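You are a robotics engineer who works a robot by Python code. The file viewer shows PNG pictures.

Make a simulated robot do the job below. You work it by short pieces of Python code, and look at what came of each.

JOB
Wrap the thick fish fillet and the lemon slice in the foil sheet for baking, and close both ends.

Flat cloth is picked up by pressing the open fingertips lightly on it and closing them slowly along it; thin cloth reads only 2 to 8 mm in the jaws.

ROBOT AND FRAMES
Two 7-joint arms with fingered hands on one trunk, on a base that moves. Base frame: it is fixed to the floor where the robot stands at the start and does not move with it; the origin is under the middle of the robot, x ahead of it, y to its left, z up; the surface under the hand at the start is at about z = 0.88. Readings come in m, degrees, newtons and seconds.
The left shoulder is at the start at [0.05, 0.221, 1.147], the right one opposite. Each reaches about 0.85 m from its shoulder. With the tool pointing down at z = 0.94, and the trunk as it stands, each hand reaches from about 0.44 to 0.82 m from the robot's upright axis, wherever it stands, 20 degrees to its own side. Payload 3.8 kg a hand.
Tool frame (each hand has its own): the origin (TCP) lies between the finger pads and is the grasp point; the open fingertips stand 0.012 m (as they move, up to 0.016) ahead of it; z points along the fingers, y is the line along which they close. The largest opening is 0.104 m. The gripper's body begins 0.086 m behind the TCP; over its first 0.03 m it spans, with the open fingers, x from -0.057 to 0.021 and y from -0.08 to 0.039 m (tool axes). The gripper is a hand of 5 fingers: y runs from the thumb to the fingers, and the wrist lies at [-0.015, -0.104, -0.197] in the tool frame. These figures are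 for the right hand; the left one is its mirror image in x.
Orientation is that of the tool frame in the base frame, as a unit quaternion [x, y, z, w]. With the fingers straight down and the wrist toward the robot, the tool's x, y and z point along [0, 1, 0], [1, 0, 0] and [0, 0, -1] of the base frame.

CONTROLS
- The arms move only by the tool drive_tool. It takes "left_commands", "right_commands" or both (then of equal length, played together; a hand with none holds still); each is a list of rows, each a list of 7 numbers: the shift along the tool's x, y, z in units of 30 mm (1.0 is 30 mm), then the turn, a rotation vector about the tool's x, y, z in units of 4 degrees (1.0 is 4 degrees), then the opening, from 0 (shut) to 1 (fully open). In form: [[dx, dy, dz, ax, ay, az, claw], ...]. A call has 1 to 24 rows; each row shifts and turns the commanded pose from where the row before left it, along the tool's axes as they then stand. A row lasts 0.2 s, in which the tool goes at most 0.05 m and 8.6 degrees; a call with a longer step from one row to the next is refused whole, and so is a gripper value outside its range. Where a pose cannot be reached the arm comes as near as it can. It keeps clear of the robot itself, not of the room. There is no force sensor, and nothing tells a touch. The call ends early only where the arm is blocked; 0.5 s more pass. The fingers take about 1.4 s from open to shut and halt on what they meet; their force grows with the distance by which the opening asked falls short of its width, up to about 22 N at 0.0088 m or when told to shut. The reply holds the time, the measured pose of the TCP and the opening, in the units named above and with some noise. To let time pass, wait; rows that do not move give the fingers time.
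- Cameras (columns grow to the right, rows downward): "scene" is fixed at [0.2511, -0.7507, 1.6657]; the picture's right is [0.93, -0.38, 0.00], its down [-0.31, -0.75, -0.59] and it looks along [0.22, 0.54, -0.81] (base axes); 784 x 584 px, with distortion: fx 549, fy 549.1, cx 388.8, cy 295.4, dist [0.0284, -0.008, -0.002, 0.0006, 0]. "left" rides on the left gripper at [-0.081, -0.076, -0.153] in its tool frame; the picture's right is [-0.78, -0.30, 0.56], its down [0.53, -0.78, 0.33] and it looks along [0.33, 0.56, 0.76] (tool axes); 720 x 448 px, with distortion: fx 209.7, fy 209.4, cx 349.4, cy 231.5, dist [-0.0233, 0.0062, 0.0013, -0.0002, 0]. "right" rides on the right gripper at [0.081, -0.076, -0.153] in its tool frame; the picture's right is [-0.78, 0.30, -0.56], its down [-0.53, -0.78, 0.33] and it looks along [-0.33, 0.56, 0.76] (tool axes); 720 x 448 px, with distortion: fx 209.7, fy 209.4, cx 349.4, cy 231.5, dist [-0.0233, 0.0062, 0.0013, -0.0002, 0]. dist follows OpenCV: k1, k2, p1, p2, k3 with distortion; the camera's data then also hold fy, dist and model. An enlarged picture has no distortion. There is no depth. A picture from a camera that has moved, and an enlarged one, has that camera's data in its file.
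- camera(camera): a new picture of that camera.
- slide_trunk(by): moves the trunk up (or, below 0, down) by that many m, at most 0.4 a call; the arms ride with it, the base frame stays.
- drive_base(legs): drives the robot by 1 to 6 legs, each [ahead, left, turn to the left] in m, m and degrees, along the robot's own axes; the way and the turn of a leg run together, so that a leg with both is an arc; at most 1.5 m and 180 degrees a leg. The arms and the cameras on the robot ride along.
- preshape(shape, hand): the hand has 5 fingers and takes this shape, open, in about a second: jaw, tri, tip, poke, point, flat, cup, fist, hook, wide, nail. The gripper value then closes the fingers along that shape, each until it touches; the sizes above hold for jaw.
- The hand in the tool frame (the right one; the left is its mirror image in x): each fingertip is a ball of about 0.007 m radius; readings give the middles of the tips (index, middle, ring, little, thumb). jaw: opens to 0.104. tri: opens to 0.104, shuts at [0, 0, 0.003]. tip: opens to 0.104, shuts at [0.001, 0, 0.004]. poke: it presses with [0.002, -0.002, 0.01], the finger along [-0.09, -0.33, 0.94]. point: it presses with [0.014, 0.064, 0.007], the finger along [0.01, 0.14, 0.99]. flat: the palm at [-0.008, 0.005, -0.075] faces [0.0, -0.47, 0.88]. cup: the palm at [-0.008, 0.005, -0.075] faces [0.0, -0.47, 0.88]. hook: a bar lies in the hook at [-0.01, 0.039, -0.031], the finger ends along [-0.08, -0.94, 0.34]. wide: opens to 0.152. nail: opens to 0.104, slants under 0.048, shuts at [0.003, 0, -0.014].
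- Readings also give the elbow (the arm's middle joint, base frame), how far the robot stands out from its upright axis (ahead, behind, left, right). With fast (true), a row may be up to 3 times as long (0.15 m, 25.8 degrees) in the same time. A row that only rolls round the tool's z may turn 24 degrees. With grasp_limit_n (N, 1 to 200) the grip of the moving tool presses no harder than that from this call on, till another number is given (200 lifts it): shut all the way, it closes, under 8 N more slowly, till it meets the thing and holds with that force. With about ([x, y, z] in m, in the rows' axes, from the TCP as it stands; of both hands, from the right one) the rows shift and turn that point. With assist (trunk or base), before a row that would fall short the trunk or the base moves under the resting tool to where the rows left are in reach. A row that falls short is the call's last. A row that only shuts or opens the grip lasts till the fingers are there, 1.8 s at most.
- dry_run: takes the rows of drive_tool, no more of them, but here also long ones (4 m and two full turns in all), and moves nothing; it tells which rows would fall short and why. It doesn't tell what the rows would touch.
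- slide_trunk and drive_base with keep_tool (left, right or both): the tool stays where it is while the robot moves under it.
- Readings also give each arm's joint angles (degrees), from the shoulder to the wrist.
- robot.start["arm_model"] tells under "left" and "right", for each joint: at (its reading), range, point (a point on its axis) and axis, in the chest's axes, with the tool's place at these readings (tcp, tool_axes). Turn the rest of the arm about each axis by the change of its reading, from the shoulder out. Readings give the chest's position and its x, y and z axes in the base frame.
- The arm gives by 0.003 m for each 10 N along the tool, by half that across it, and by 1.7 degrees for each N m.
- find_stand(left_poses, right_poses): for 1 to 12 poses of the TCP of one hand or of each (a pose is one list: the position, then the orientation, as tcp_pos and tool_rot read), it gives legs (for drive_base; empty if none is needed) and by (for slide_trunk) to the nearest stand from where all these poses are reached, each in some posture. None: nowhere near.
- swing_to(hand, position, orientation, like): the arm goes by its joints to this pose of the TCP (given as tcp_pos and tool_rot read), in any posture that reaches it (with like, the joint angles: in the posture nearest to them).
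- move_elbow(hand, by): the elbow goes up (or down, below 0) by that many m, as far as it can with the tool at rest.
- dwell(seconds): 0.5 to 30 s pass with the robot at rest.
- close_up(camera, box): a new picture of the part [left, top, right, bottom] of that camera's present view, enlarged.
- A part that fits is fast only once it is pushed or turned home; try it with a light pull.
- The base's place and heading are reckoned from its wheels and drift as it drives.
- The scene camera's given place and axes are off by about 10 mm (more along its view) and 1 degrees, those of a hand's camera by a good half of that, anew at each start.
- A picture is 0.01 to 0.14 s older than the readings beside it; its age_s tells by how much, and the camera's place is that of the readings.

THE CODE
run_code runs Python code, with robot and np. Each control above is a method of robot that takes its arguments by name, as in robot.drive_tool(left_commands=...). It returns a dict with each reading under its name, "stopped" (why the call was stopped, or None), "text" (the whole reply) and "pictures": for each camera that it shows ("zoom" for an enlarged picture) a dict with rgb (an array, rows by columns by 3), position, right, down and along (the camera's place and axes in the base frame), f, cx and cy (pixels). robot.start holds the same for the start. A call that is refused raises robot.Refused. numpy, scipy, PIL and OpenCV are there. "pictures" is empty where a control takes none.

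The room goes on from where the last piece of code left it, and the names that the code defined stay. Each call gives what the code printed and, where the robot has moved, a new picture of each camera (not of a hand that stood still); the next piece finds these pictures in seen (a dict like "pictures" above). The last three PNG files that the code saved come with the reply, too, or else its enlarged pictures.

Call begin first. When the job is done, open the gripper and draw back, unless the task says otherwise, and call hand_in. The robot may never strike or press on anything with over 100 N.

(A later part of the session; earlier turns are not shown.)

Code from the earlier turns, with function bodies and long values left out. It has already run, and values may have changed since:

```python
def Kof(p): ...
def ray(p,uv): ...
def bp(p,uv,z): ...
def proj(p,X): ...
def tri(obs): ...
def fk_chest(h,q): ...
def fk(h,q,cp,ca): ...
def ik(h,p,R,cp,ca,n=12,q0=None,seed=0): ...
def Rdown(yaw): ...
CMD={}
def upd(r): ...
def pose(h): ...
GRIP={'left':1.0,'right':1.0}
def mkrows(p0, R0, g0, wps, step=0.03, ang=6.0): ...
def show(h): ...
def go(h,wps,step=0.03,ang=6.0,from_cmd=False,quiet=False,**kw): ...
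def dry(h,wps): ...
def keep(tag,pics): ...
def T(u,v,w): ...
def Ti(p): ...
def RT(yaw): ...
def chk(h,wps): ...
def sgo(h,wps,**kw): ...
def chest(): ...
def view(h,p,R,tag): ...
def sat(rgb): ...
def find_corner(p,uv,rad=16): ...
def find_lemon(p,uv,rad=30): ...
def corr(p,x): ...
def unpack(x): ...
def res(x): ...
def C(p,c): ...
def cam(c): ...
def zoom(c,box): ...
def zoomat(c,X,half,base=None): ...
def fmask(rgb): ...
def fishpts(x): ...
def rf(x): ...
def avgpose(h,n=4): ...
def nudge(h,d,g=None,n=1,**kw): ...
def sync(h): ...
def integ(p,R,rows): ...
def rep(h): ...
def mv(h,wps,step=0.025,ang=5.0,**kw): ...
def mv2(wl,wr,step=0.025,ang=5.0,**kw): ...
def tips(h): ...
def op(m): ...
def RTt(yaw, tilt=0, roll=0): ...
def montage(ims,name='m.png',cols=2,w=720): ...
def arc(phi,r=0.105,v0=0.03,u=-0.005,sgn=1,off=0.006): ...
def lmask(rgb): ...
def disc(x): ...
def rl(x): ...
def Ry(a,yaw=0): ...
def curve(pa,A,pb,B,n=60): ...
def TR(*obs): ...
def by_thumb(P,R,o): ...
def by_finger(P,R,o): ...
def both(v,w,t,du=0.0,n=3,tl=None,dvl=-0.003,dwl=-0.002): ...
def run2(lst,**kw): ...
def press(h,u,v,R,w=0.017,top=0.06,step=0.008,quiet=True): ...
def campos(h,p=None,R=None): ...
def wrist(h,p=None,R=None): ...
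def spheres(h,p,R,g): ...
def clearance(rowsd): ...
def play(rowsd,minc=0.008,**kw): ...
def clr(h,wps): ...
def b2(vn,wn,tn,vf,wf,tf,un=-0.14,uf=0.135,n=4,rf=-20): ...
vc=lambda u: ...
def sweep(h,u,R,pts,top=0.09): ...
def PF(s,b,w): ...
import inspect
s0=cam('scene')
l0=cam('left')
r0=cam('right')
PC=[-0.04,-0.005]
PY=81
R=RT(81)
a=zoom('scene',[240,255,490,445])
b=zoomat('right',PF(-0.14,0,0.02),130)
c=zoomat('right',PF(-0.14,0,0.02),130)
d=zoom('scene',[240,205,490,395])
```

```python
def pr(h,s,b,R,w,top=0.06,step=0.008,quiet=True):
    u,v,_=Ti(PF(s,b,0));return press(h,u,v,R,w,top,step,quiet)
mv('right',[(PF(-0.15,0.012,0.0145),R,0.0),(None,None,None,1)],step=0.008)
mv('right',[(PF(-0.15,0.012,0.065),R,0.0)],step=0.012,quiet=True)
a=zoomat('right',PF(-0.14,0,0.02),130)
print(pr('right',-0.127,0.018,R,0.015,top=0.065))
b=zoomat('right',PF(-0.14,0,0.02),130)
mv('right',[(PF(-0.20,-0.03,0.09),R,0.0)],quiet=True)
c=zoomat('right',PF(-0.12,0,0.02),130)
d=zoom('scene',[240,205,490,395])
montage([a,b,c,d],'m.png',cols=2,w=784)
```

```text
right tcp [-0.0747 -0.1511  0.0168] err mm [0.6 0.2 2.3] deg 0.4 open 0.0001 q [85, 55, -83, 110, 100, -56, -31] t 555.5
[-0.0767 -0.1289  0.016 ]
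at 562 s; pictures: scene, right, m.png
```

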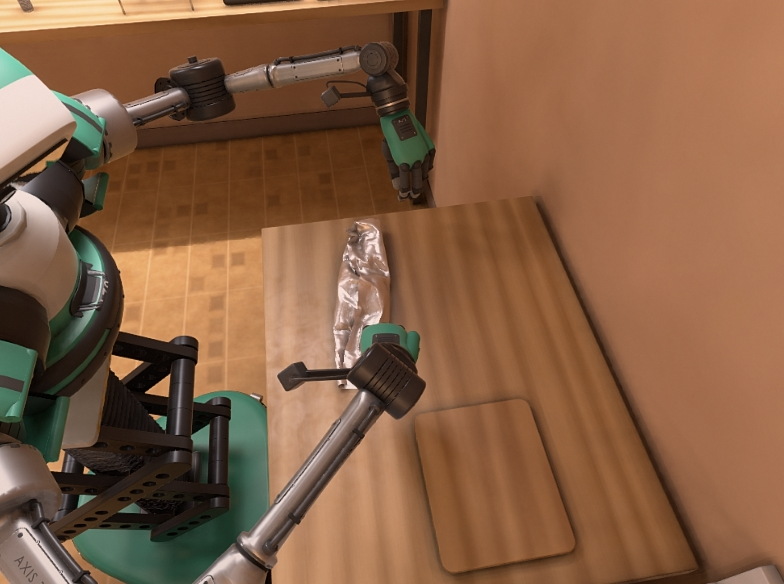

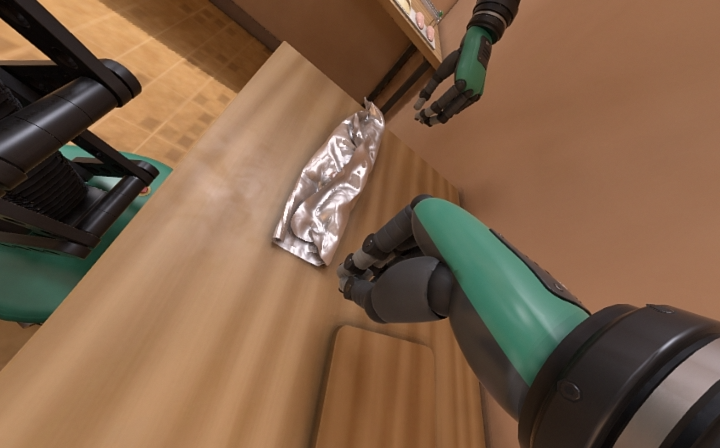

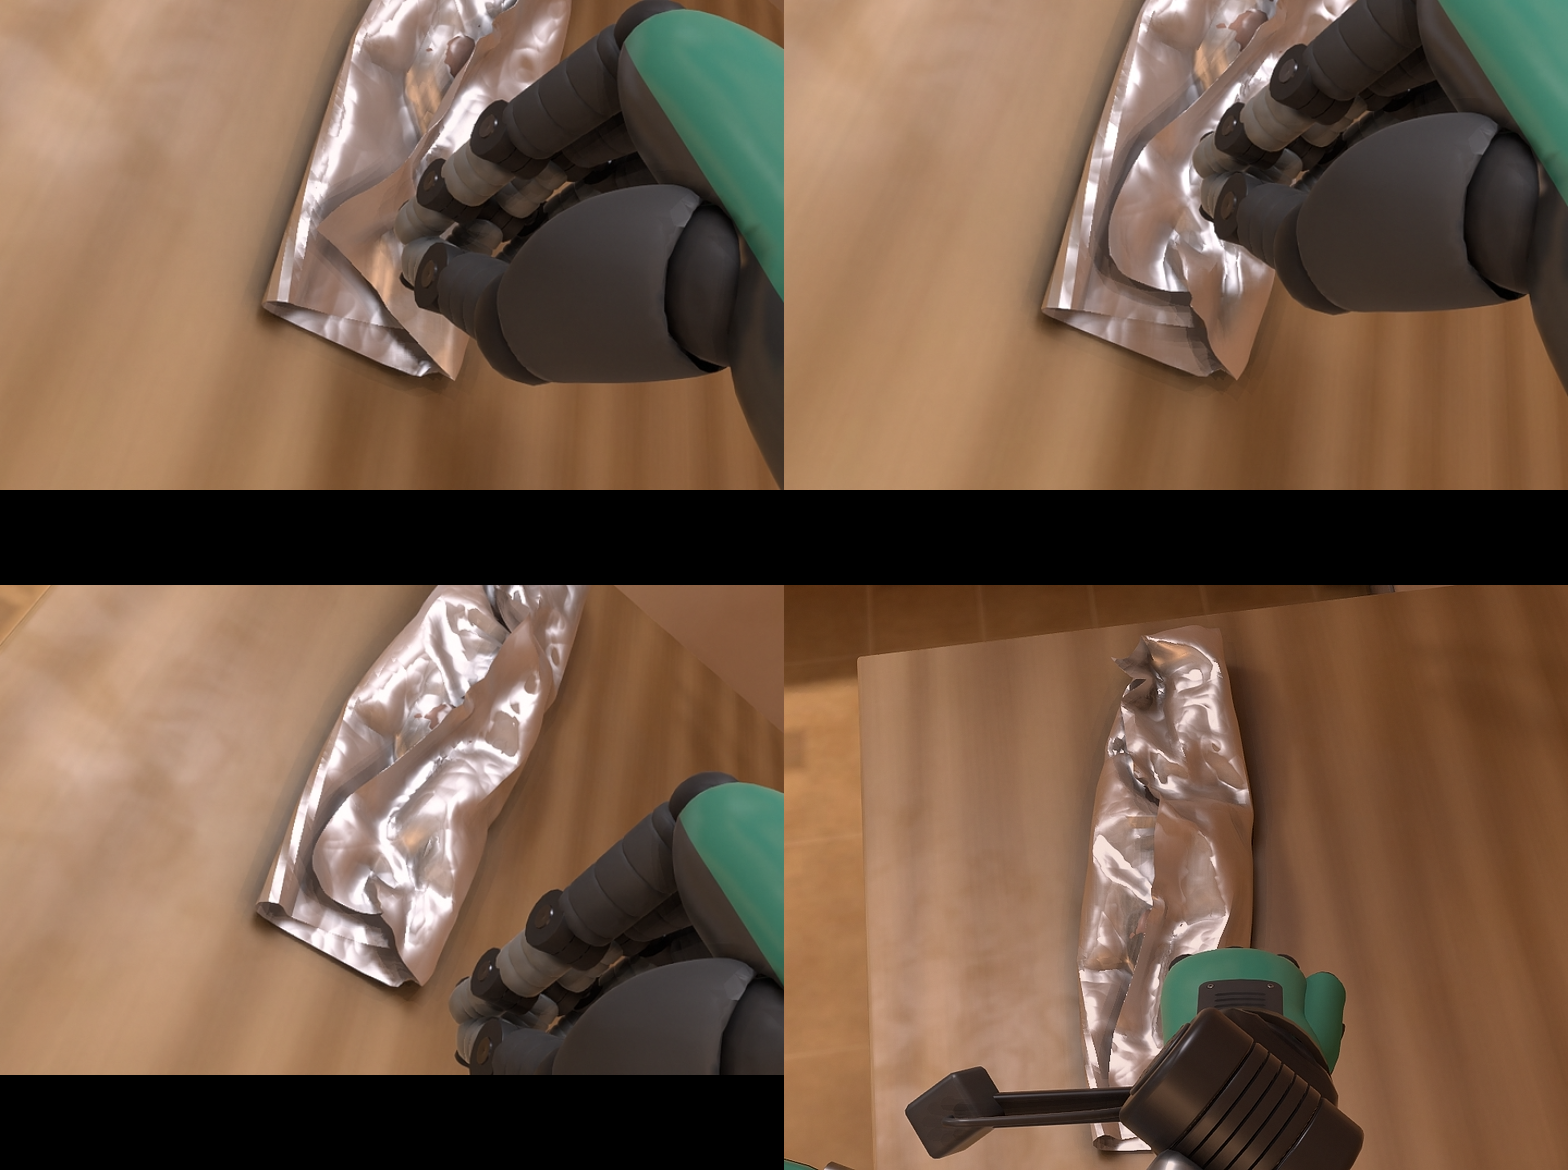

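```python
a=zoomat('right',PF(-0.04,0.01,0.03),60)
b=zoomat('left',PF(-0.04,0.01,0.03),60)
c=zoom('scene',[300,260,430,357])
montage([a,b,c],'m.png',cols=2,w=784)
```

```text
at 562 s; pictures: m.png
```

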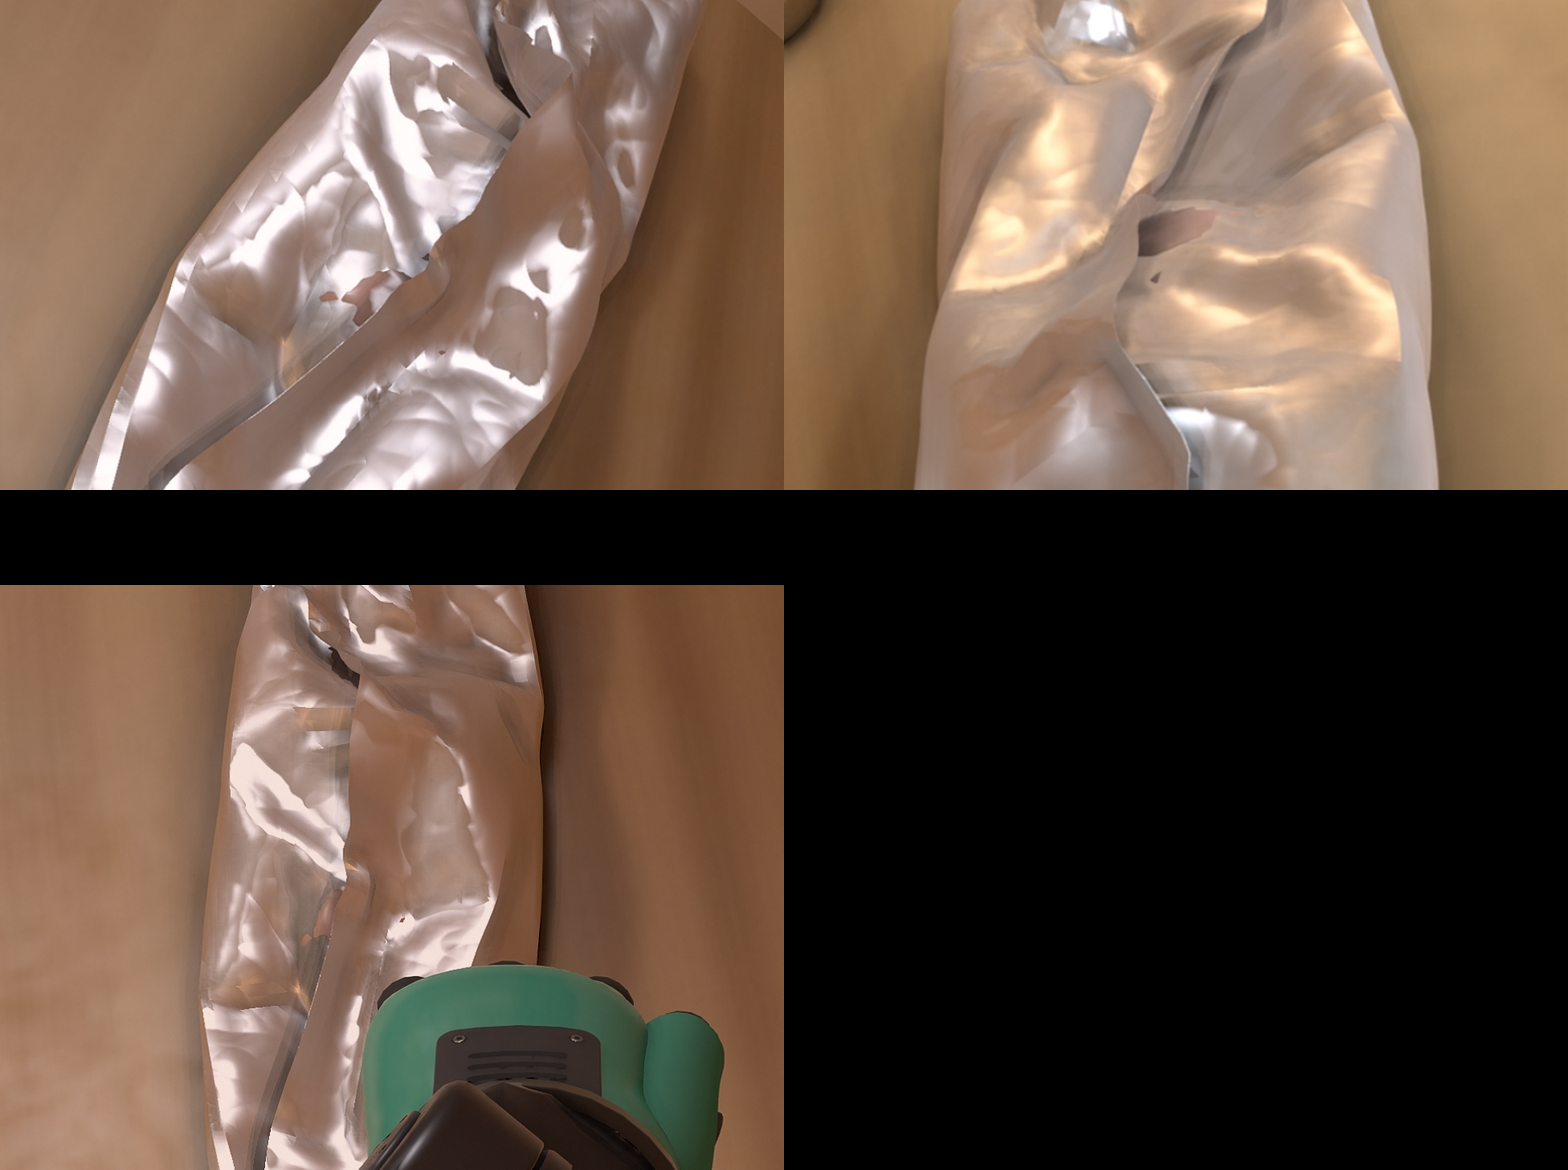

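```python
def sc(p,uv,w=784): 
    k=p['rgb'].shape[1]/w;return (uv[0]*k,uv[1]*k)
def TS(*obs): return TR(*[(p,sc(p,uv)) for p,uv in obs])
def SB(x):
    a=np.radians(PY);d=np.array(x[:2])-PC;return np.round([d[0]*np.cos(a)+d[1]*np.sin(a),-d[0]*np.sin(a)+d[1]*np.cos(a),*x[2:]],4)
x=TS((a,(372,290)),(b,(391,228)),(c,(320,330)));print(x,SB(x))
print(pr('right',-0.152,0.034,R,0.015,top=0.055))
print(pr('right',-0.152,-0.008,R,0.015,top=0.055))
print(pr('right',-0.125,-0.008,R,0.015,top=0.055))
print(pr('right',-0.125,0.034,R,0.015,top=0.055))
mv('right',[(PF(-0.20,-0.03,0.09),R,0.0)],quiet=True)
c=zoomat('right',PF(-0.11,0,0.02),100)
b=zoomat('left',PF(-0.11,0.0,0.02),50)
d=zoom('scene',[240,205,490,395])
montage([b,c,d],'m.png',cols=2,w=784)
```

```text
[-0.0591 -0.0535  0.0268  0.0033] [-0.0509  0.0113  0.0268  0.0033]
[-0.0969 -0.1507  0.0159]
[-0.0553 -0.1566  0.018 ]
[-0.0511 -0.1309  0.0158]
[-0.0928 -0.124   0.0166]
at 578 s; pictures: scene, m.png
```

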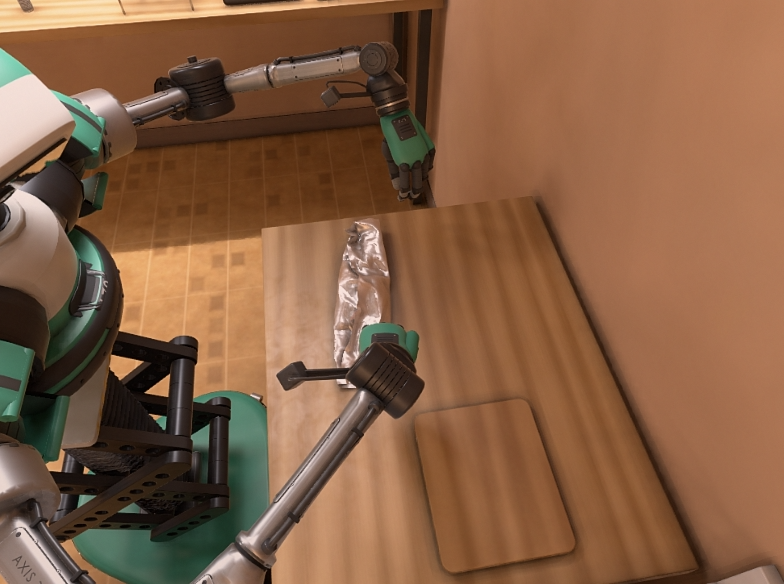

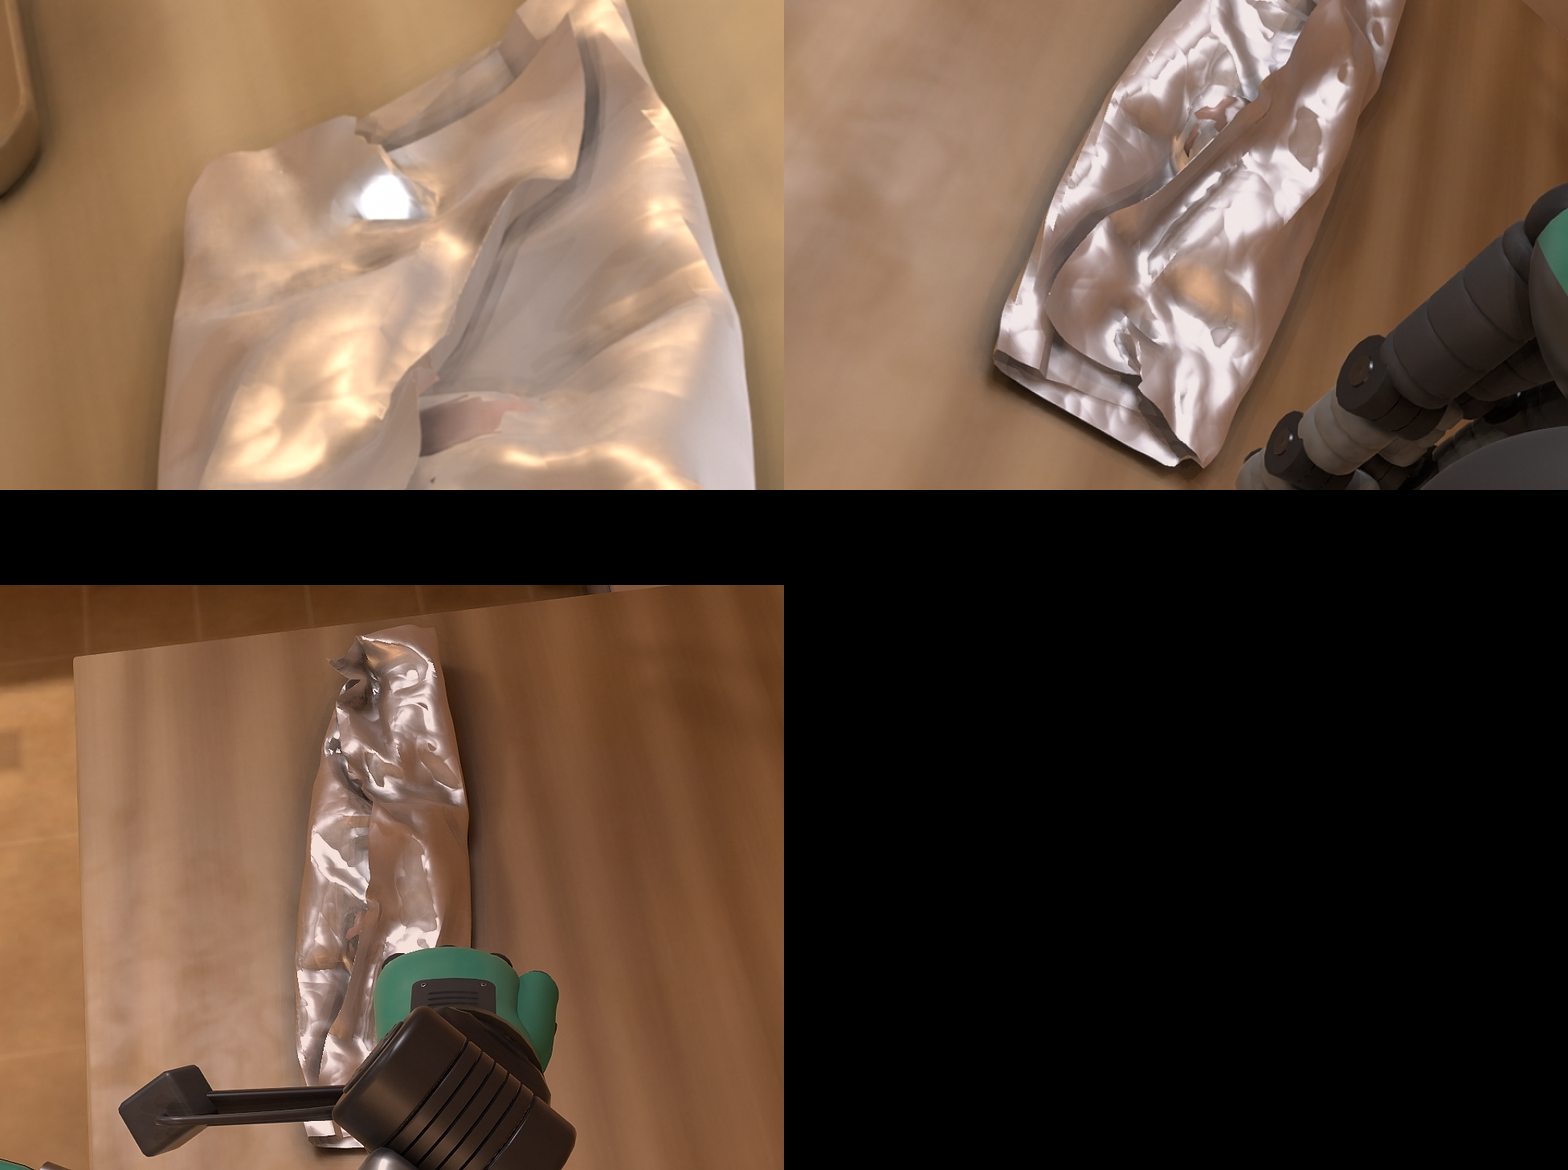

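```python
mv('right',[(T(0.05,-0.19,0.075),RT(75),op(0.03))],quiet=True)
a=zoomat('right',PF(-0.16,0,0.01),70)
b=zoom('scene',[315,340,405,407])
montage([a,b],'m.png',cols=2,w=784)
```

```text
at 579 s; pictures: scene, right, m.png
```

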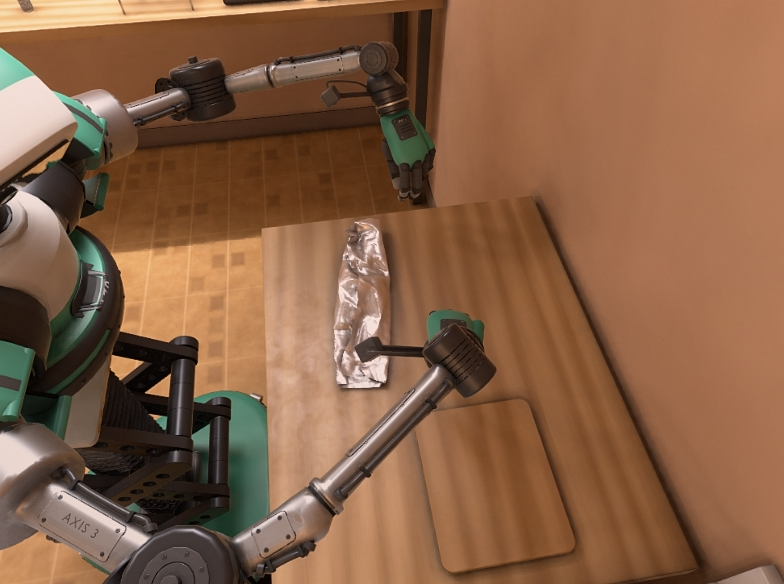

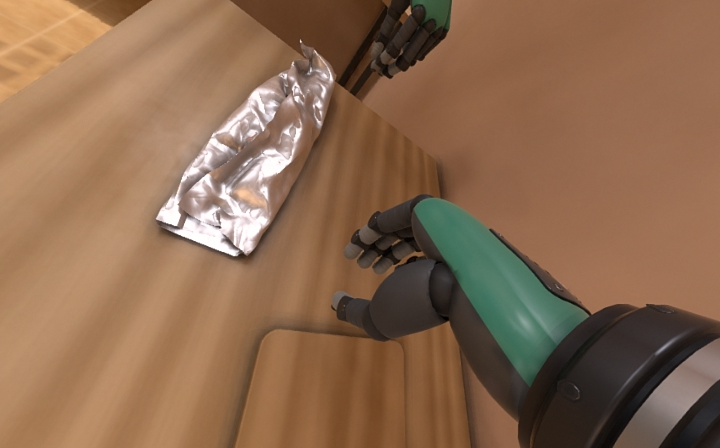

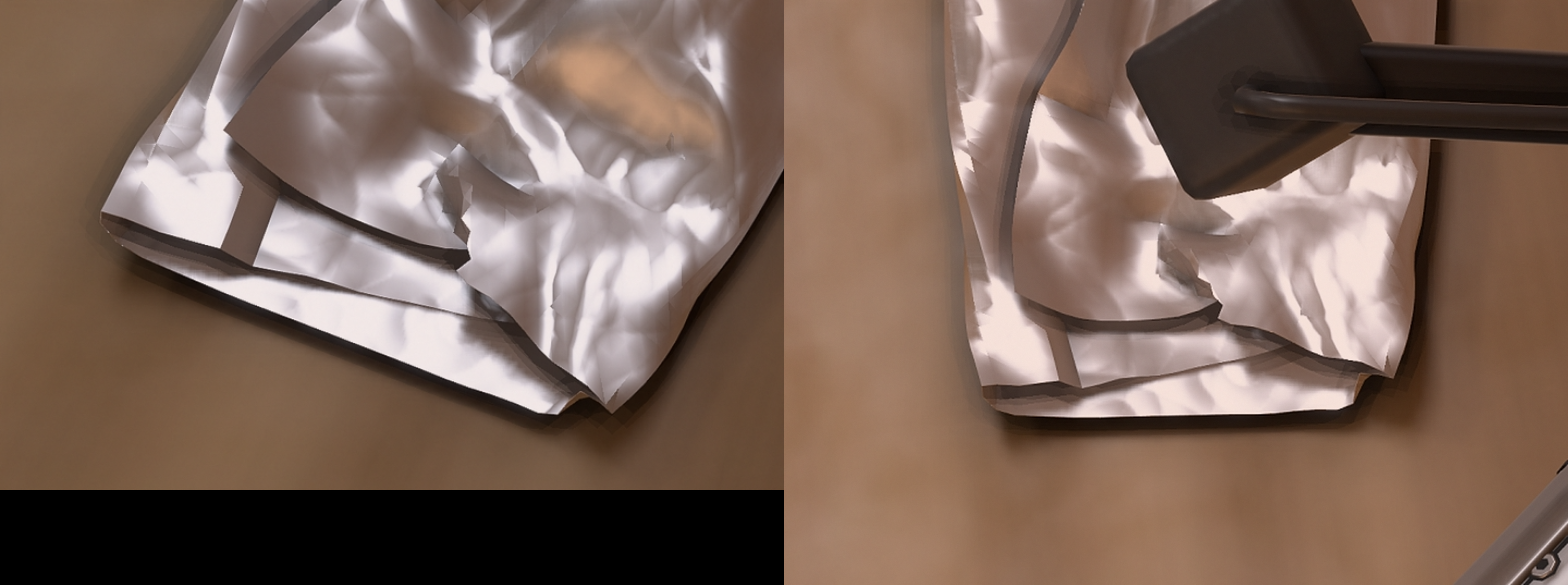

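```python
for n,p,q in [('near top corner',(102,212),(983-784,386)),('near bottom',(122,246),(1001-784,413)),('far bottom corner',(558,415),(1353-784,404)),('far bottom 2',(538,414),(1338-784,411)),('far top corner',(612,412),(1393-784,377)),('flap corner',(224,130),(1016-784,291)),('pleat',(470,259),(1221-784,305)),('mid edge',(252,266),(1081-784,387))]:
    x=TS((a,p),(b,q));print(n,x,SB(x))
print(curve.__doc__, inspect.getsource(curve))
```

```text
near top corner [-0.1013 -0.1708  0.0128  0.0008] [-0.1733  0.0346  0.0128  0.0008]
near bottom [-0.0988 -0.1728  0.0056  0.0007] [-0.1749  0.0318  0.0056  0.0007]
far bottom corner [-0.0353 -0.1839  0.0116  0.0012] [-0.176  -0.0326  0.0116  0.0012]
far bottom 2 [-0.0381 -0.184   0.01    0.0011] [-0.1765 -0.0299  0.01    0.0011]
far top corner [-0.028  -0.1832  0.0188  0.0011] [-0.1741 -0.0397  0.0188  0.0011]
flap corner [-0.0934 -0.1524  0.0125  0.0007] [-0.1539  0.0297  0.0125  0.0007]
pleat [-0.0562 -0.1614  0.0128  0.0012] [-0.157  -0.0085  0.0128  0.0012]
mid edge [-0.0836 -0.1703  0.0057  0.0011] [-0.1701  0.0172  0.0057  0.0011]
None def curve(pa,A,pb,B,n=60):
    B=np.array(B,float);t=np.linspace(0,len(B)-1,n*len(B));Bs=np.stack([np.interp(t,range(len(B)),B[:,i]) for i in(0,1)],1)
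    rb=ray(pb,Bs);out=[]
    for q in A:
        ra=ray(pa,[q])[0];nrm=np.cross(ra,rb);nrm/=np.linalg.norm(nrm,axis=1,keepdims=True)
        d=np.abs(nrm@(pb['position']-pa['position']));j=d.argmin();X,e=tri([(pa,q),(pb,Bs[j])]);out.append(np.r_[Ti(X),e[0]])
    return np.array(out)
at 579 s; pictures: none, as the robot has not moved
```

```python
upd(robot.preshape(shape='jaw',hand='left'));GRIP['left']=1.0
mv('left',[(None,None,op(0.02))],quiet=True)
a=zoomat('left',PF(0.13,0,0.02),70)
b=zoom('scene',[320,208,410,275])
mv('left',[(T(0.0,0.25,0.07),RTt(-95,-15),None)])
c=zoomat('left',PF(0.13,0,0.02),70)
d=zoomat('right',PF(0.13,0,0.02),60)
montage([a,b,c,d],'m.png',cols=2,w=784)
```

```text
left tcp [0.0017 0.2511 0.0669] err mm [ 1.7  1.1 -3.1] deg 0.3 open 0.019 q [70, 53, -46, 62, 118, -100, -86] t 583.8
at 584 s; pictures: scene, left, m.png
```

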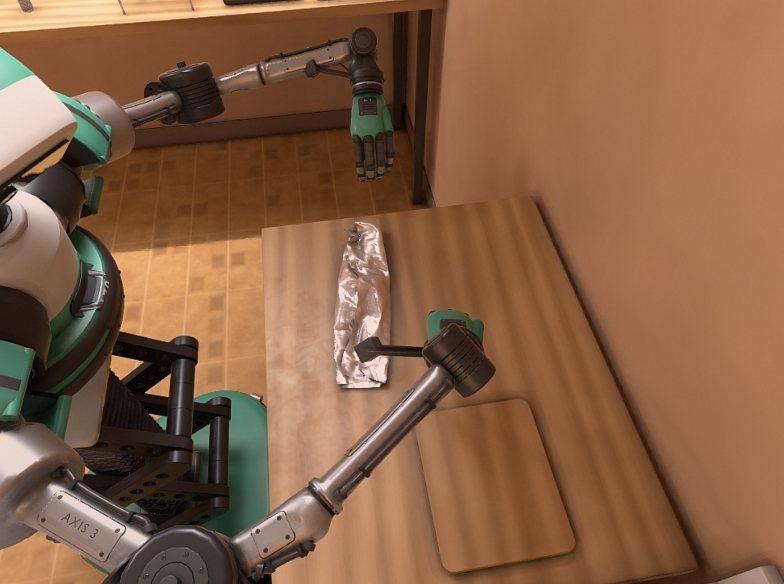

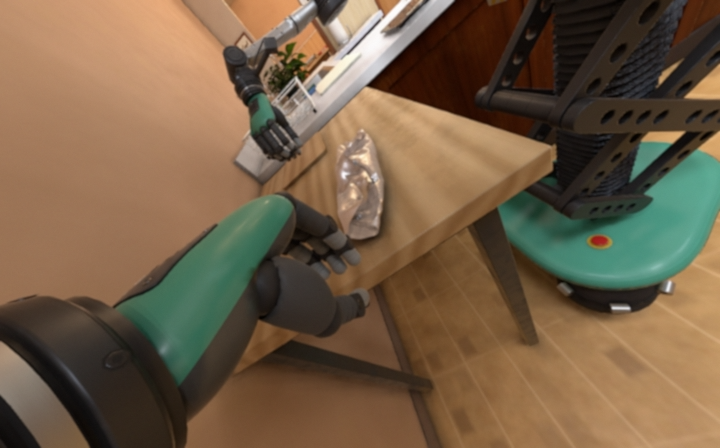

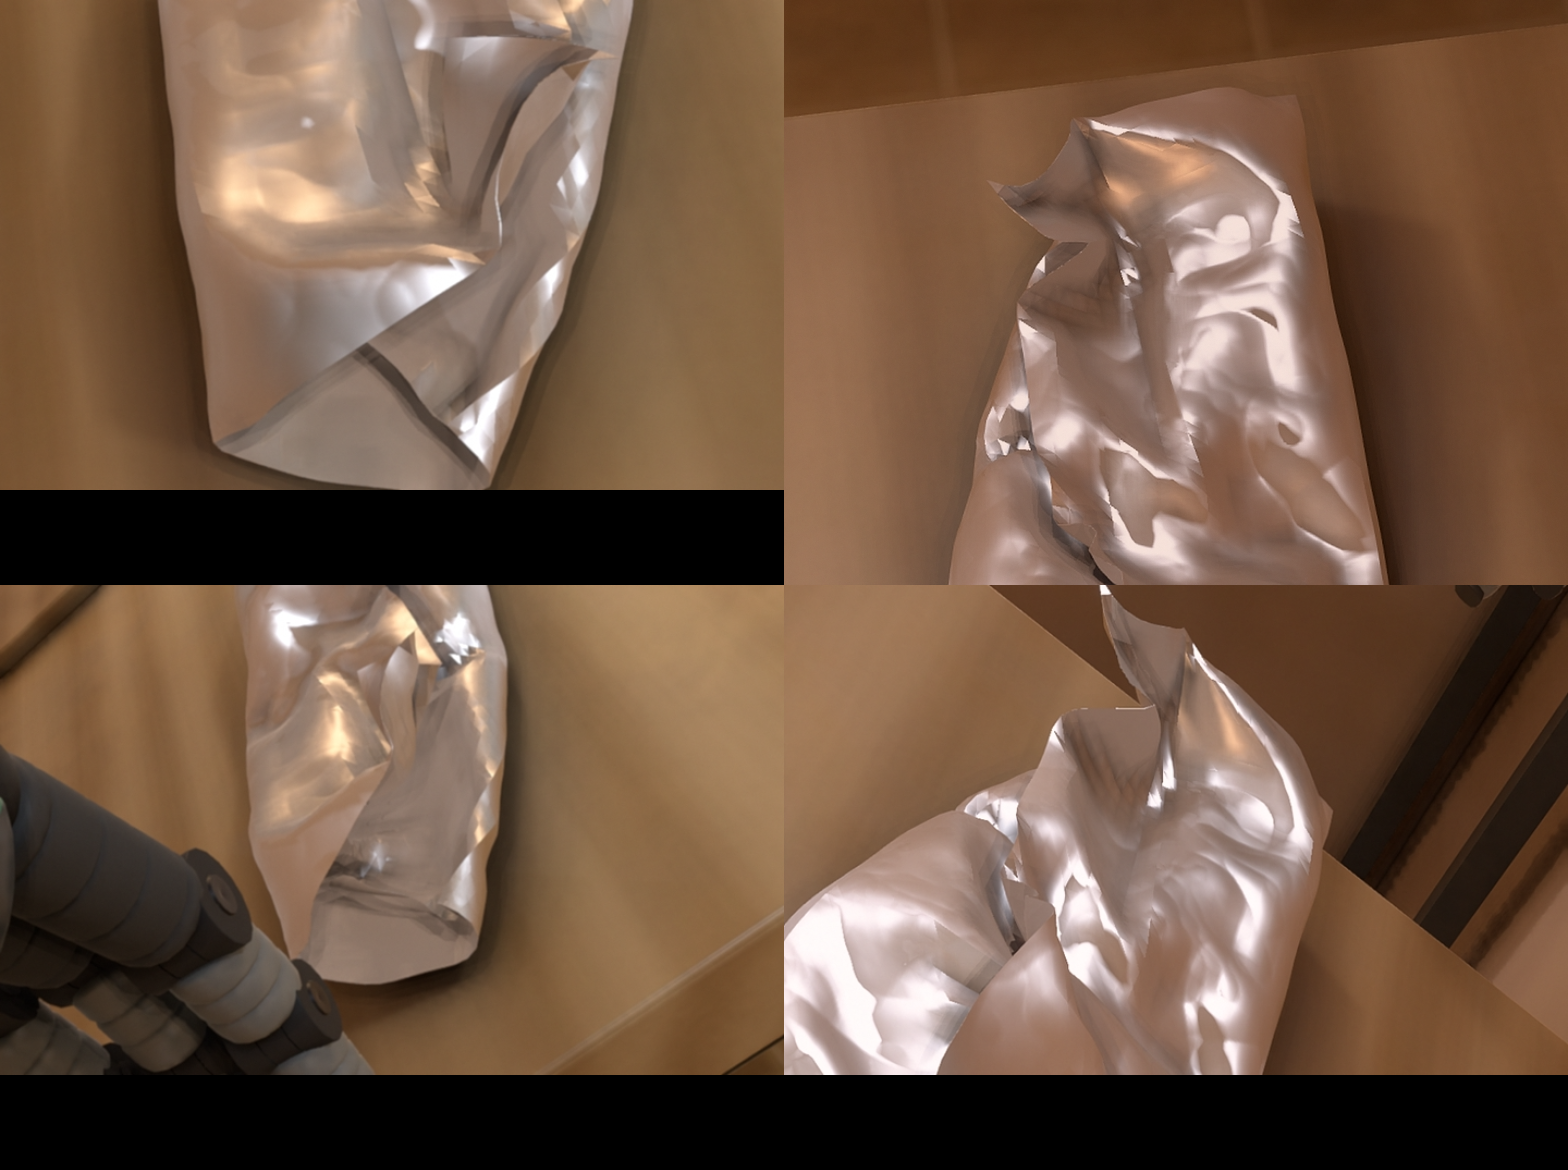

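```python
for n,obs in [('tip',[(a,(615,55)),(b,(205,181)),(c,(412,48))]),('kink',[(a,(487,262)),(b,(293,118)),(c,(387,177)),(d,(401,43))]),('far corner',[(a,(215,445)),(b,(510,96)),(d,(543,220))]),('near corner',[(a,(490,480)),(c,(473,370))]),('notch',[(a,(447,38)),(b,(302,243)),(d,(370,122))]),('edge2',[(b,(234,305)),(d,(276,128))])]:
    x=TS(*obs);print(n,x,SB(x))
print(np.round(np.array([j['range'] for j in robot.start['arm_model']['left']['joints']]),0) if 'joints' in robot.start['arm_model']['left'] else robot.start['arm_model']['left'])
```

```text
tip [-0.0563  0.1172  0.0576  0.0018] [0.1181 0.0352 0.0576 0.0018]
kink [-0.0351  0.1413  0.0498  0.0018] [0.1453 0.018  0.0498 0.0018]
far corner [0.0131 0.1574 0.0314 0.001 ] [ 0.1687 -0.027   0.0314  0.001 ]
near corner [-0.0235  0.1655  0.0084  0.0024] [0.171  0.0104 0.0084 0.0024]
notch [-0.0378  0.1025  0.0514  0.0011] [0.1065 0.0146 0.0514 0.0011]
edge2 [-0.0539  0.0968  0.0409  0.0005] [0.0984 0.0297 0.0409 0.0005]
{'at': [100.31, 10.27, -53.34, 91.67, 52.66, -115.17, 61.35], 'range': [[-66.0, 170.0], [-23.0, 147.0], [-147.0, 147.0], [2.0, 144.0], [-164.0, 164.0], [-115.0, 115.0], [-172.0, 172.0]], 'point': [[0.0398, 0.1522, 0.0002], [0.0398, 0.2212, 0.0002], [0.1246, 0.2368, 0.0157], [0.3234, 0.2499, 0.0698], [0.3527, 0.1712, 0.1393], [0.3539, -0.006, 0.2749], [0.3928, -0.006, 0.236]], 'axis': [[0.0, -1.0, 0.0001], [-0.1792, 0.0001, 0.9838], [-0.9681, -0.1782, -0.1763], [0.2484, -0.5875, -0.7701], [-0.0054, 0.7942, -0.6076], [-0.6195, -0.4797, -0.6214], [-0.7082, -0.0001, 0.706]], 'slides': [False, False, False, False, False, False, False], 'tcp': [0.485, -0.021, 0.0943], 'tool_axes': [[-0.0003, 1.0, -0.0001], [0.9901, 0.0003, 0.1407], [0.1407, -0.0001, -0.9901]]}
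at 584 s; pictures: none, as the robot has not moved
```

```python
RL=RT(-99)
mv('left',[(T(0.0,0.20,0.095),RL,0.0),(PF(0.135,0.006,0.095),RL,0.0)],quiet=True)
mv('left',[(PF(0.135,0.006,0.05),RL,0.0)],step=0.010,quiet=True)
a=zoomat('left',PF(0.13,0,0.02),100)
b=zoom('scene',[310,200,420,282])
mv('left',[(PF(0.135,0.006,0.03),RL,0.0)],step=0.008)
c=zoomat('left',PF(0.13,0,0.02),100)
d=zoom('scene',[310,200,420,282])
montage([a,b,c,d],'m.png',cols=2,w=784)
```

```text
left tcp [-0.0255  0.1323  0.0266] err mm [-0.7  3.  -3.4] deg 0.3 open 0.0 q [68, 51, -54, 87, 105, -87, -68] t 588.0
at 588 s; pictures: scene, left, m.png
```

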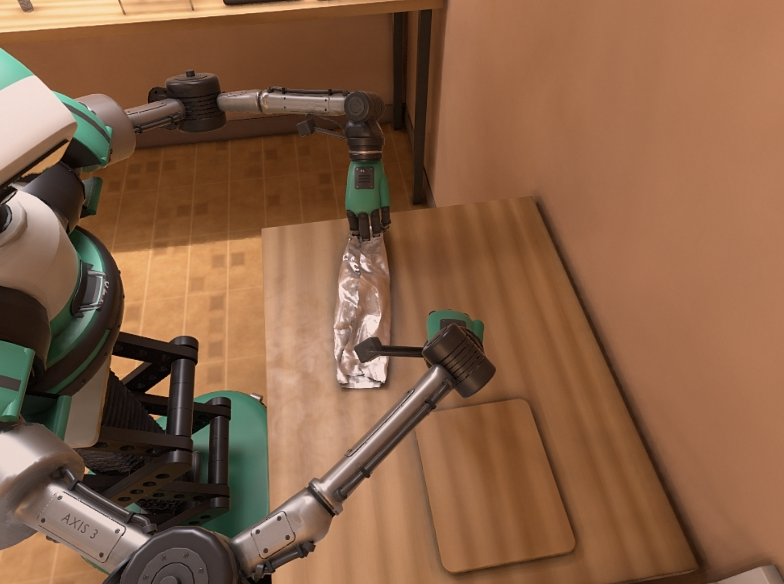

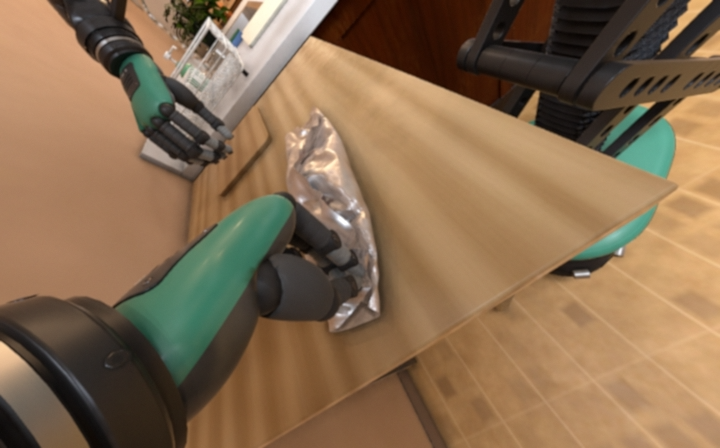

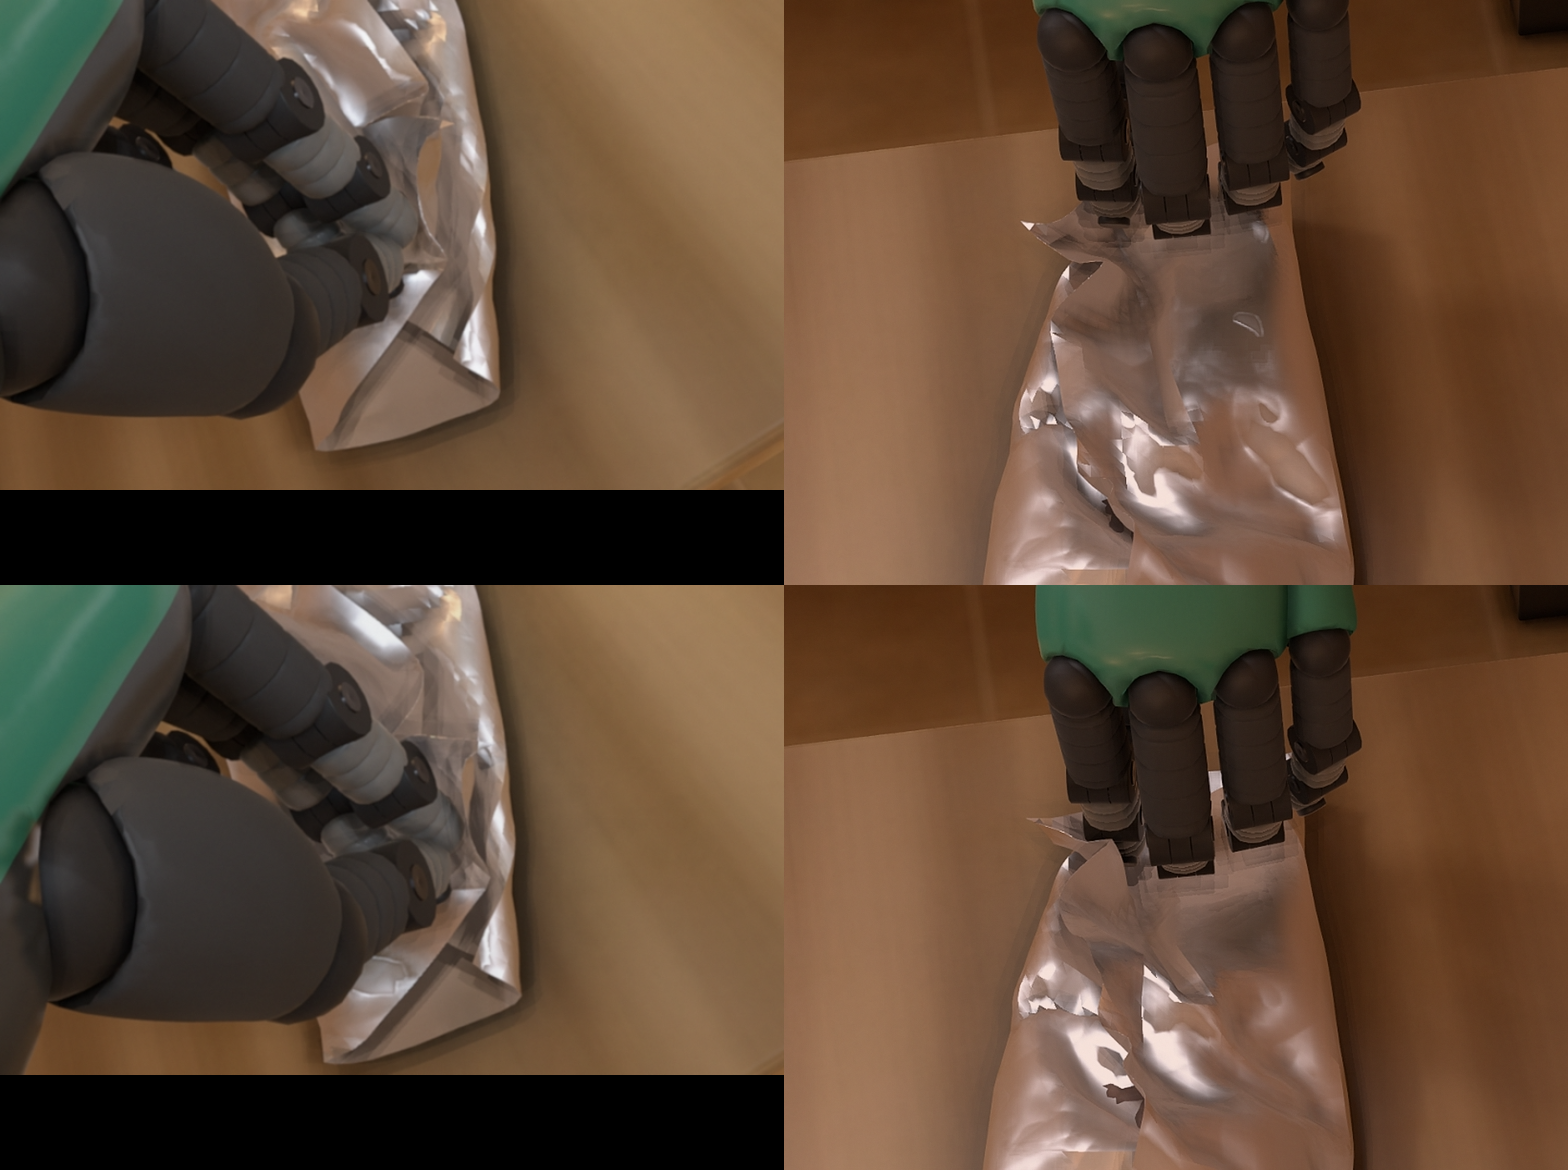

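```python
mv('left',[(PF(0.135,0.006,0.0195),RL,0.0),(None,None,None,1)],step=0.006)
mv('left',[(PF(0.135,0.006,0.075),RL,0.0)],step=0.012,quiet=True)
a=zoomat('left',PF(0.13,0,0.02),100)
print(pr('left',0.122,0.032,RL,0.0195,top=0.075))
print(pr('left',0.145,-0.010,RL,0.0195,top=0.06))
mv('left',[(T(0.06,0.19,0.08),RT(-80),None)],quiet=True)
b=zoom('scene',[310,200,420,282])
c=zoomat('left',PF(0.12,0,0.02),80)
d=zoomat('right',PF(0.11,0,0.02),60)
montage([a,b,c,d],'m.png',cols=2,w=784)
```

```text
left tcp [-0.0248  0.1322  0.0168] err mm [-0.   2.9 -2.7] deg 0.3 open 0.0 q [67, 51, -54, 87, 104, -86, -69] t 589.1
[-0.0527  0.123   0.0176]
[-0.0084  0.1386  0.0176]
at 600 s; pictures: scene, left, m.png
```

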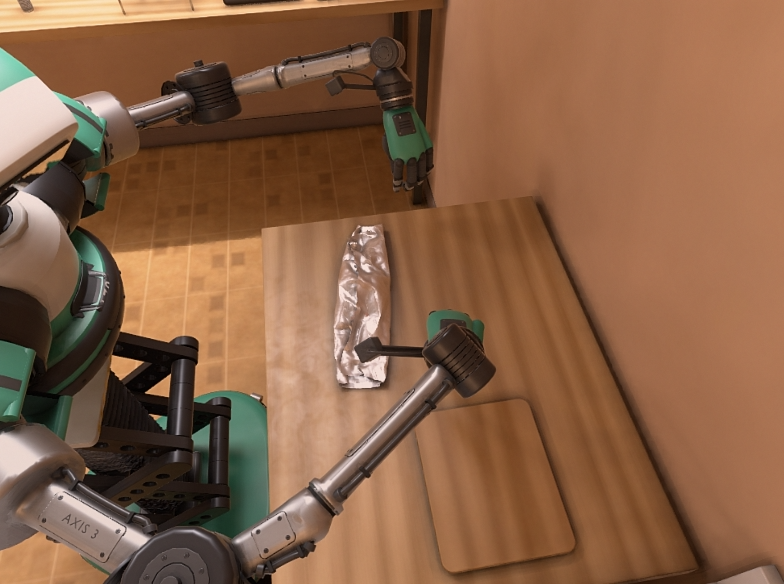

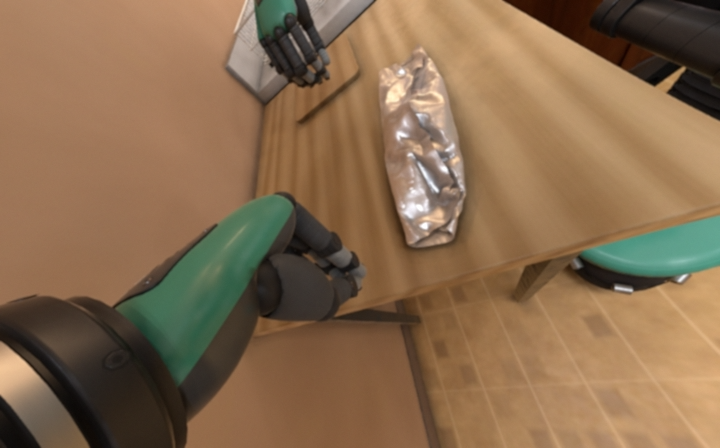

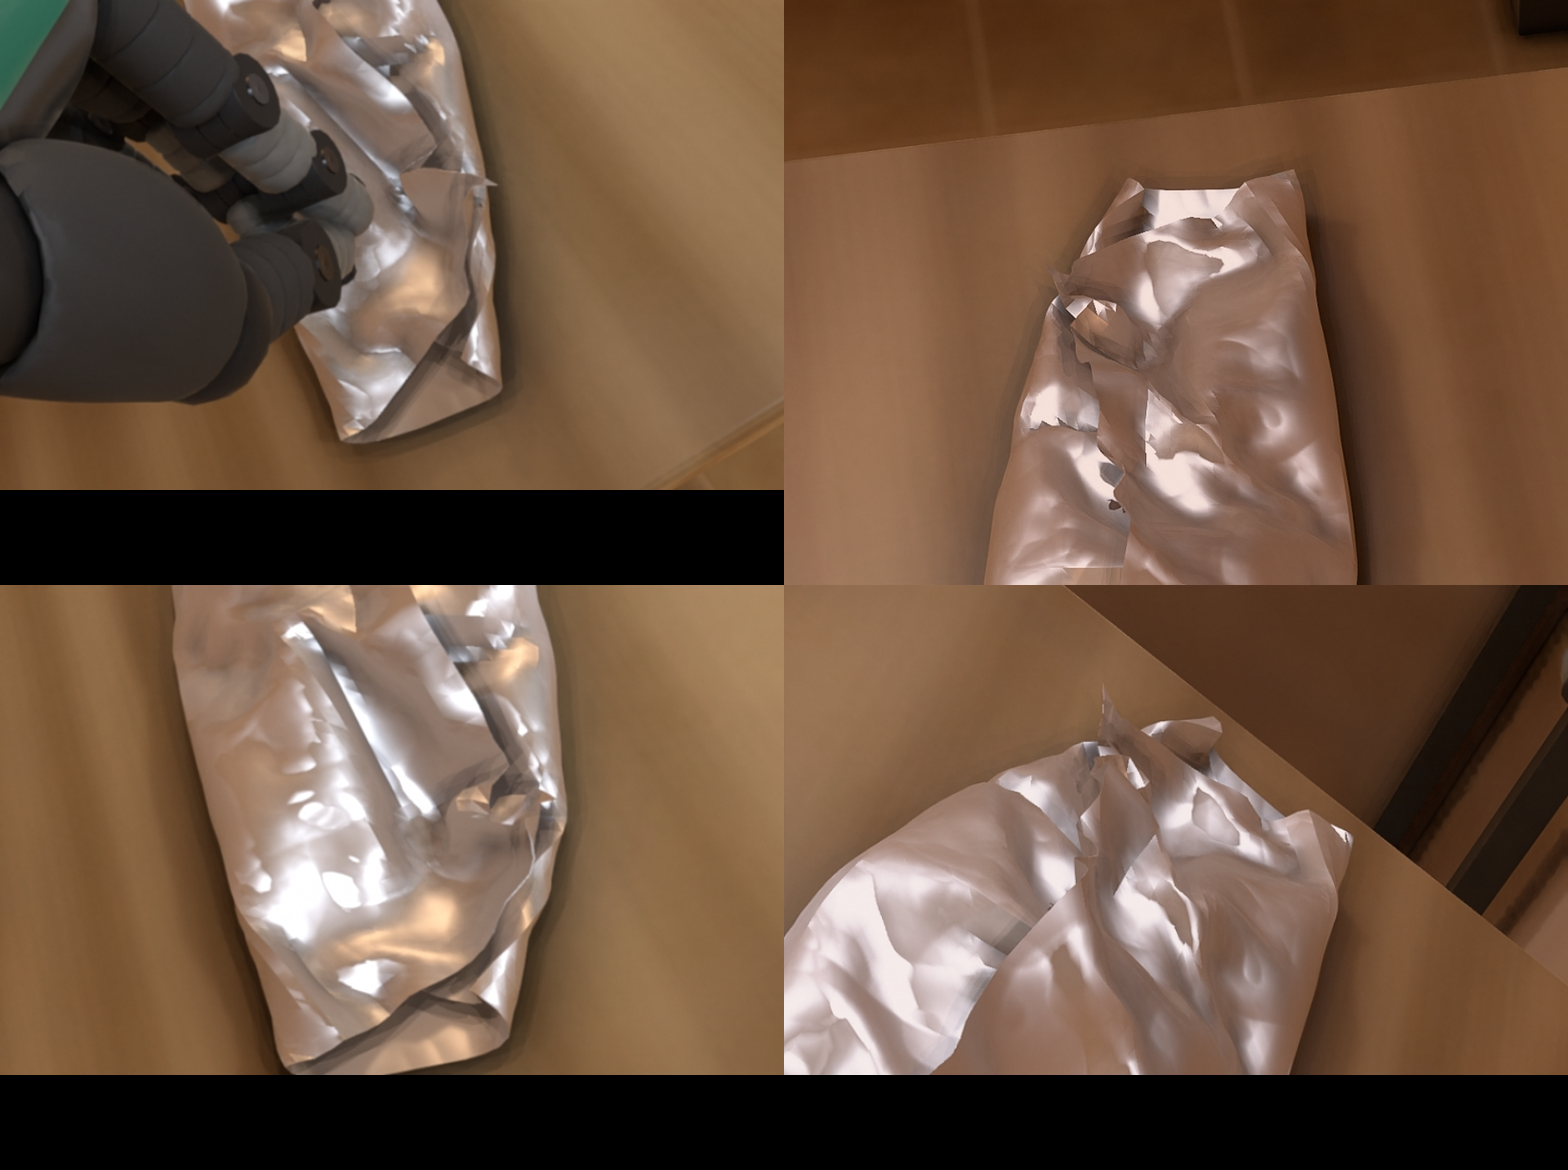

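```python
def probe(h,s,b,R,ws,top=0.07,lim=0.003,stay=False):
    mv(h,[(PF(s,b,top),R,None)],quiet=True)
    mv(h,[(PF(s,b,ws[0]),R,None),(None,None,None,1)],step=0.01,quiet=True)
    e0=(Ti(pose(h)[0])-Ti(CMD[h][0]));out=[]
    for w in ws[1:]:
        mv(h,[(PF(s,b,w),R,None),(None,None,None,1)],step=0.006,quiet=True)
        e=Ti(pose(h)[0])-Ti(CMD[h][0]);out.append((w,np.round((e-e0)*1000,1).tolist(),round(float(tips(h)[:3,2].min()),4)))
        if e[2]-e0[2]>lim: break
    print(h,s,b,'e0',np.round(e0*1000,1),out)
    if not stay: mv(h,[(PF(s,b,top),None,None)],step=0.015,quiet=True)
probe('left',0.11,0.008,RL,[0.05,0.038,0.030,0.025,0.0205])
mv('left',[(T(0.06,0.19,0.08),RT(-80),None)],quiet=True)
mv('right',[(PF(-0.16,-0.03,0.08),R,0.0)],quiet=True)
probe('right',-0.108,0.010,R,[0.045,0.033,0.025,0.020,0.0155],stay=True)
a=zoomat('right',PF(-0.13,0,0.02),130)
b=zoomat('left',PF(-0.08,0,0.02),60)
c=zoomat('left',PF(0.10,0,0.02),90)
montage([a,b,c],'m.png',cols=2,w=784)
```

```text
left 0.11 0.008 e0 [-0.9  2.  -3.8] [(0.038, [0.5, 0.1, 1.5], 0.0323), (0.03, [0.9, 0.5, -0.2], 0.0226), (0.025, [0.2, 0.6, 1.9], 0.0197), (0.0205, [-0.6, 0.3, 1.2], 0.0145)]
right -0.108 0.01 e0 [ 0.5 -2.1  2. ] [(0.033, [0.0, 2.1, -0.8], 0.0304), (0.025, [0.3, 1.0, 0.0], 0.0232), (0.02, [1.1, 1.2, -0.8], 0.0174), (0.0155, [-0.1, 1.6, -1.0], 0.0127)]
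at 614 s; pictures: scene, right, m.png
```

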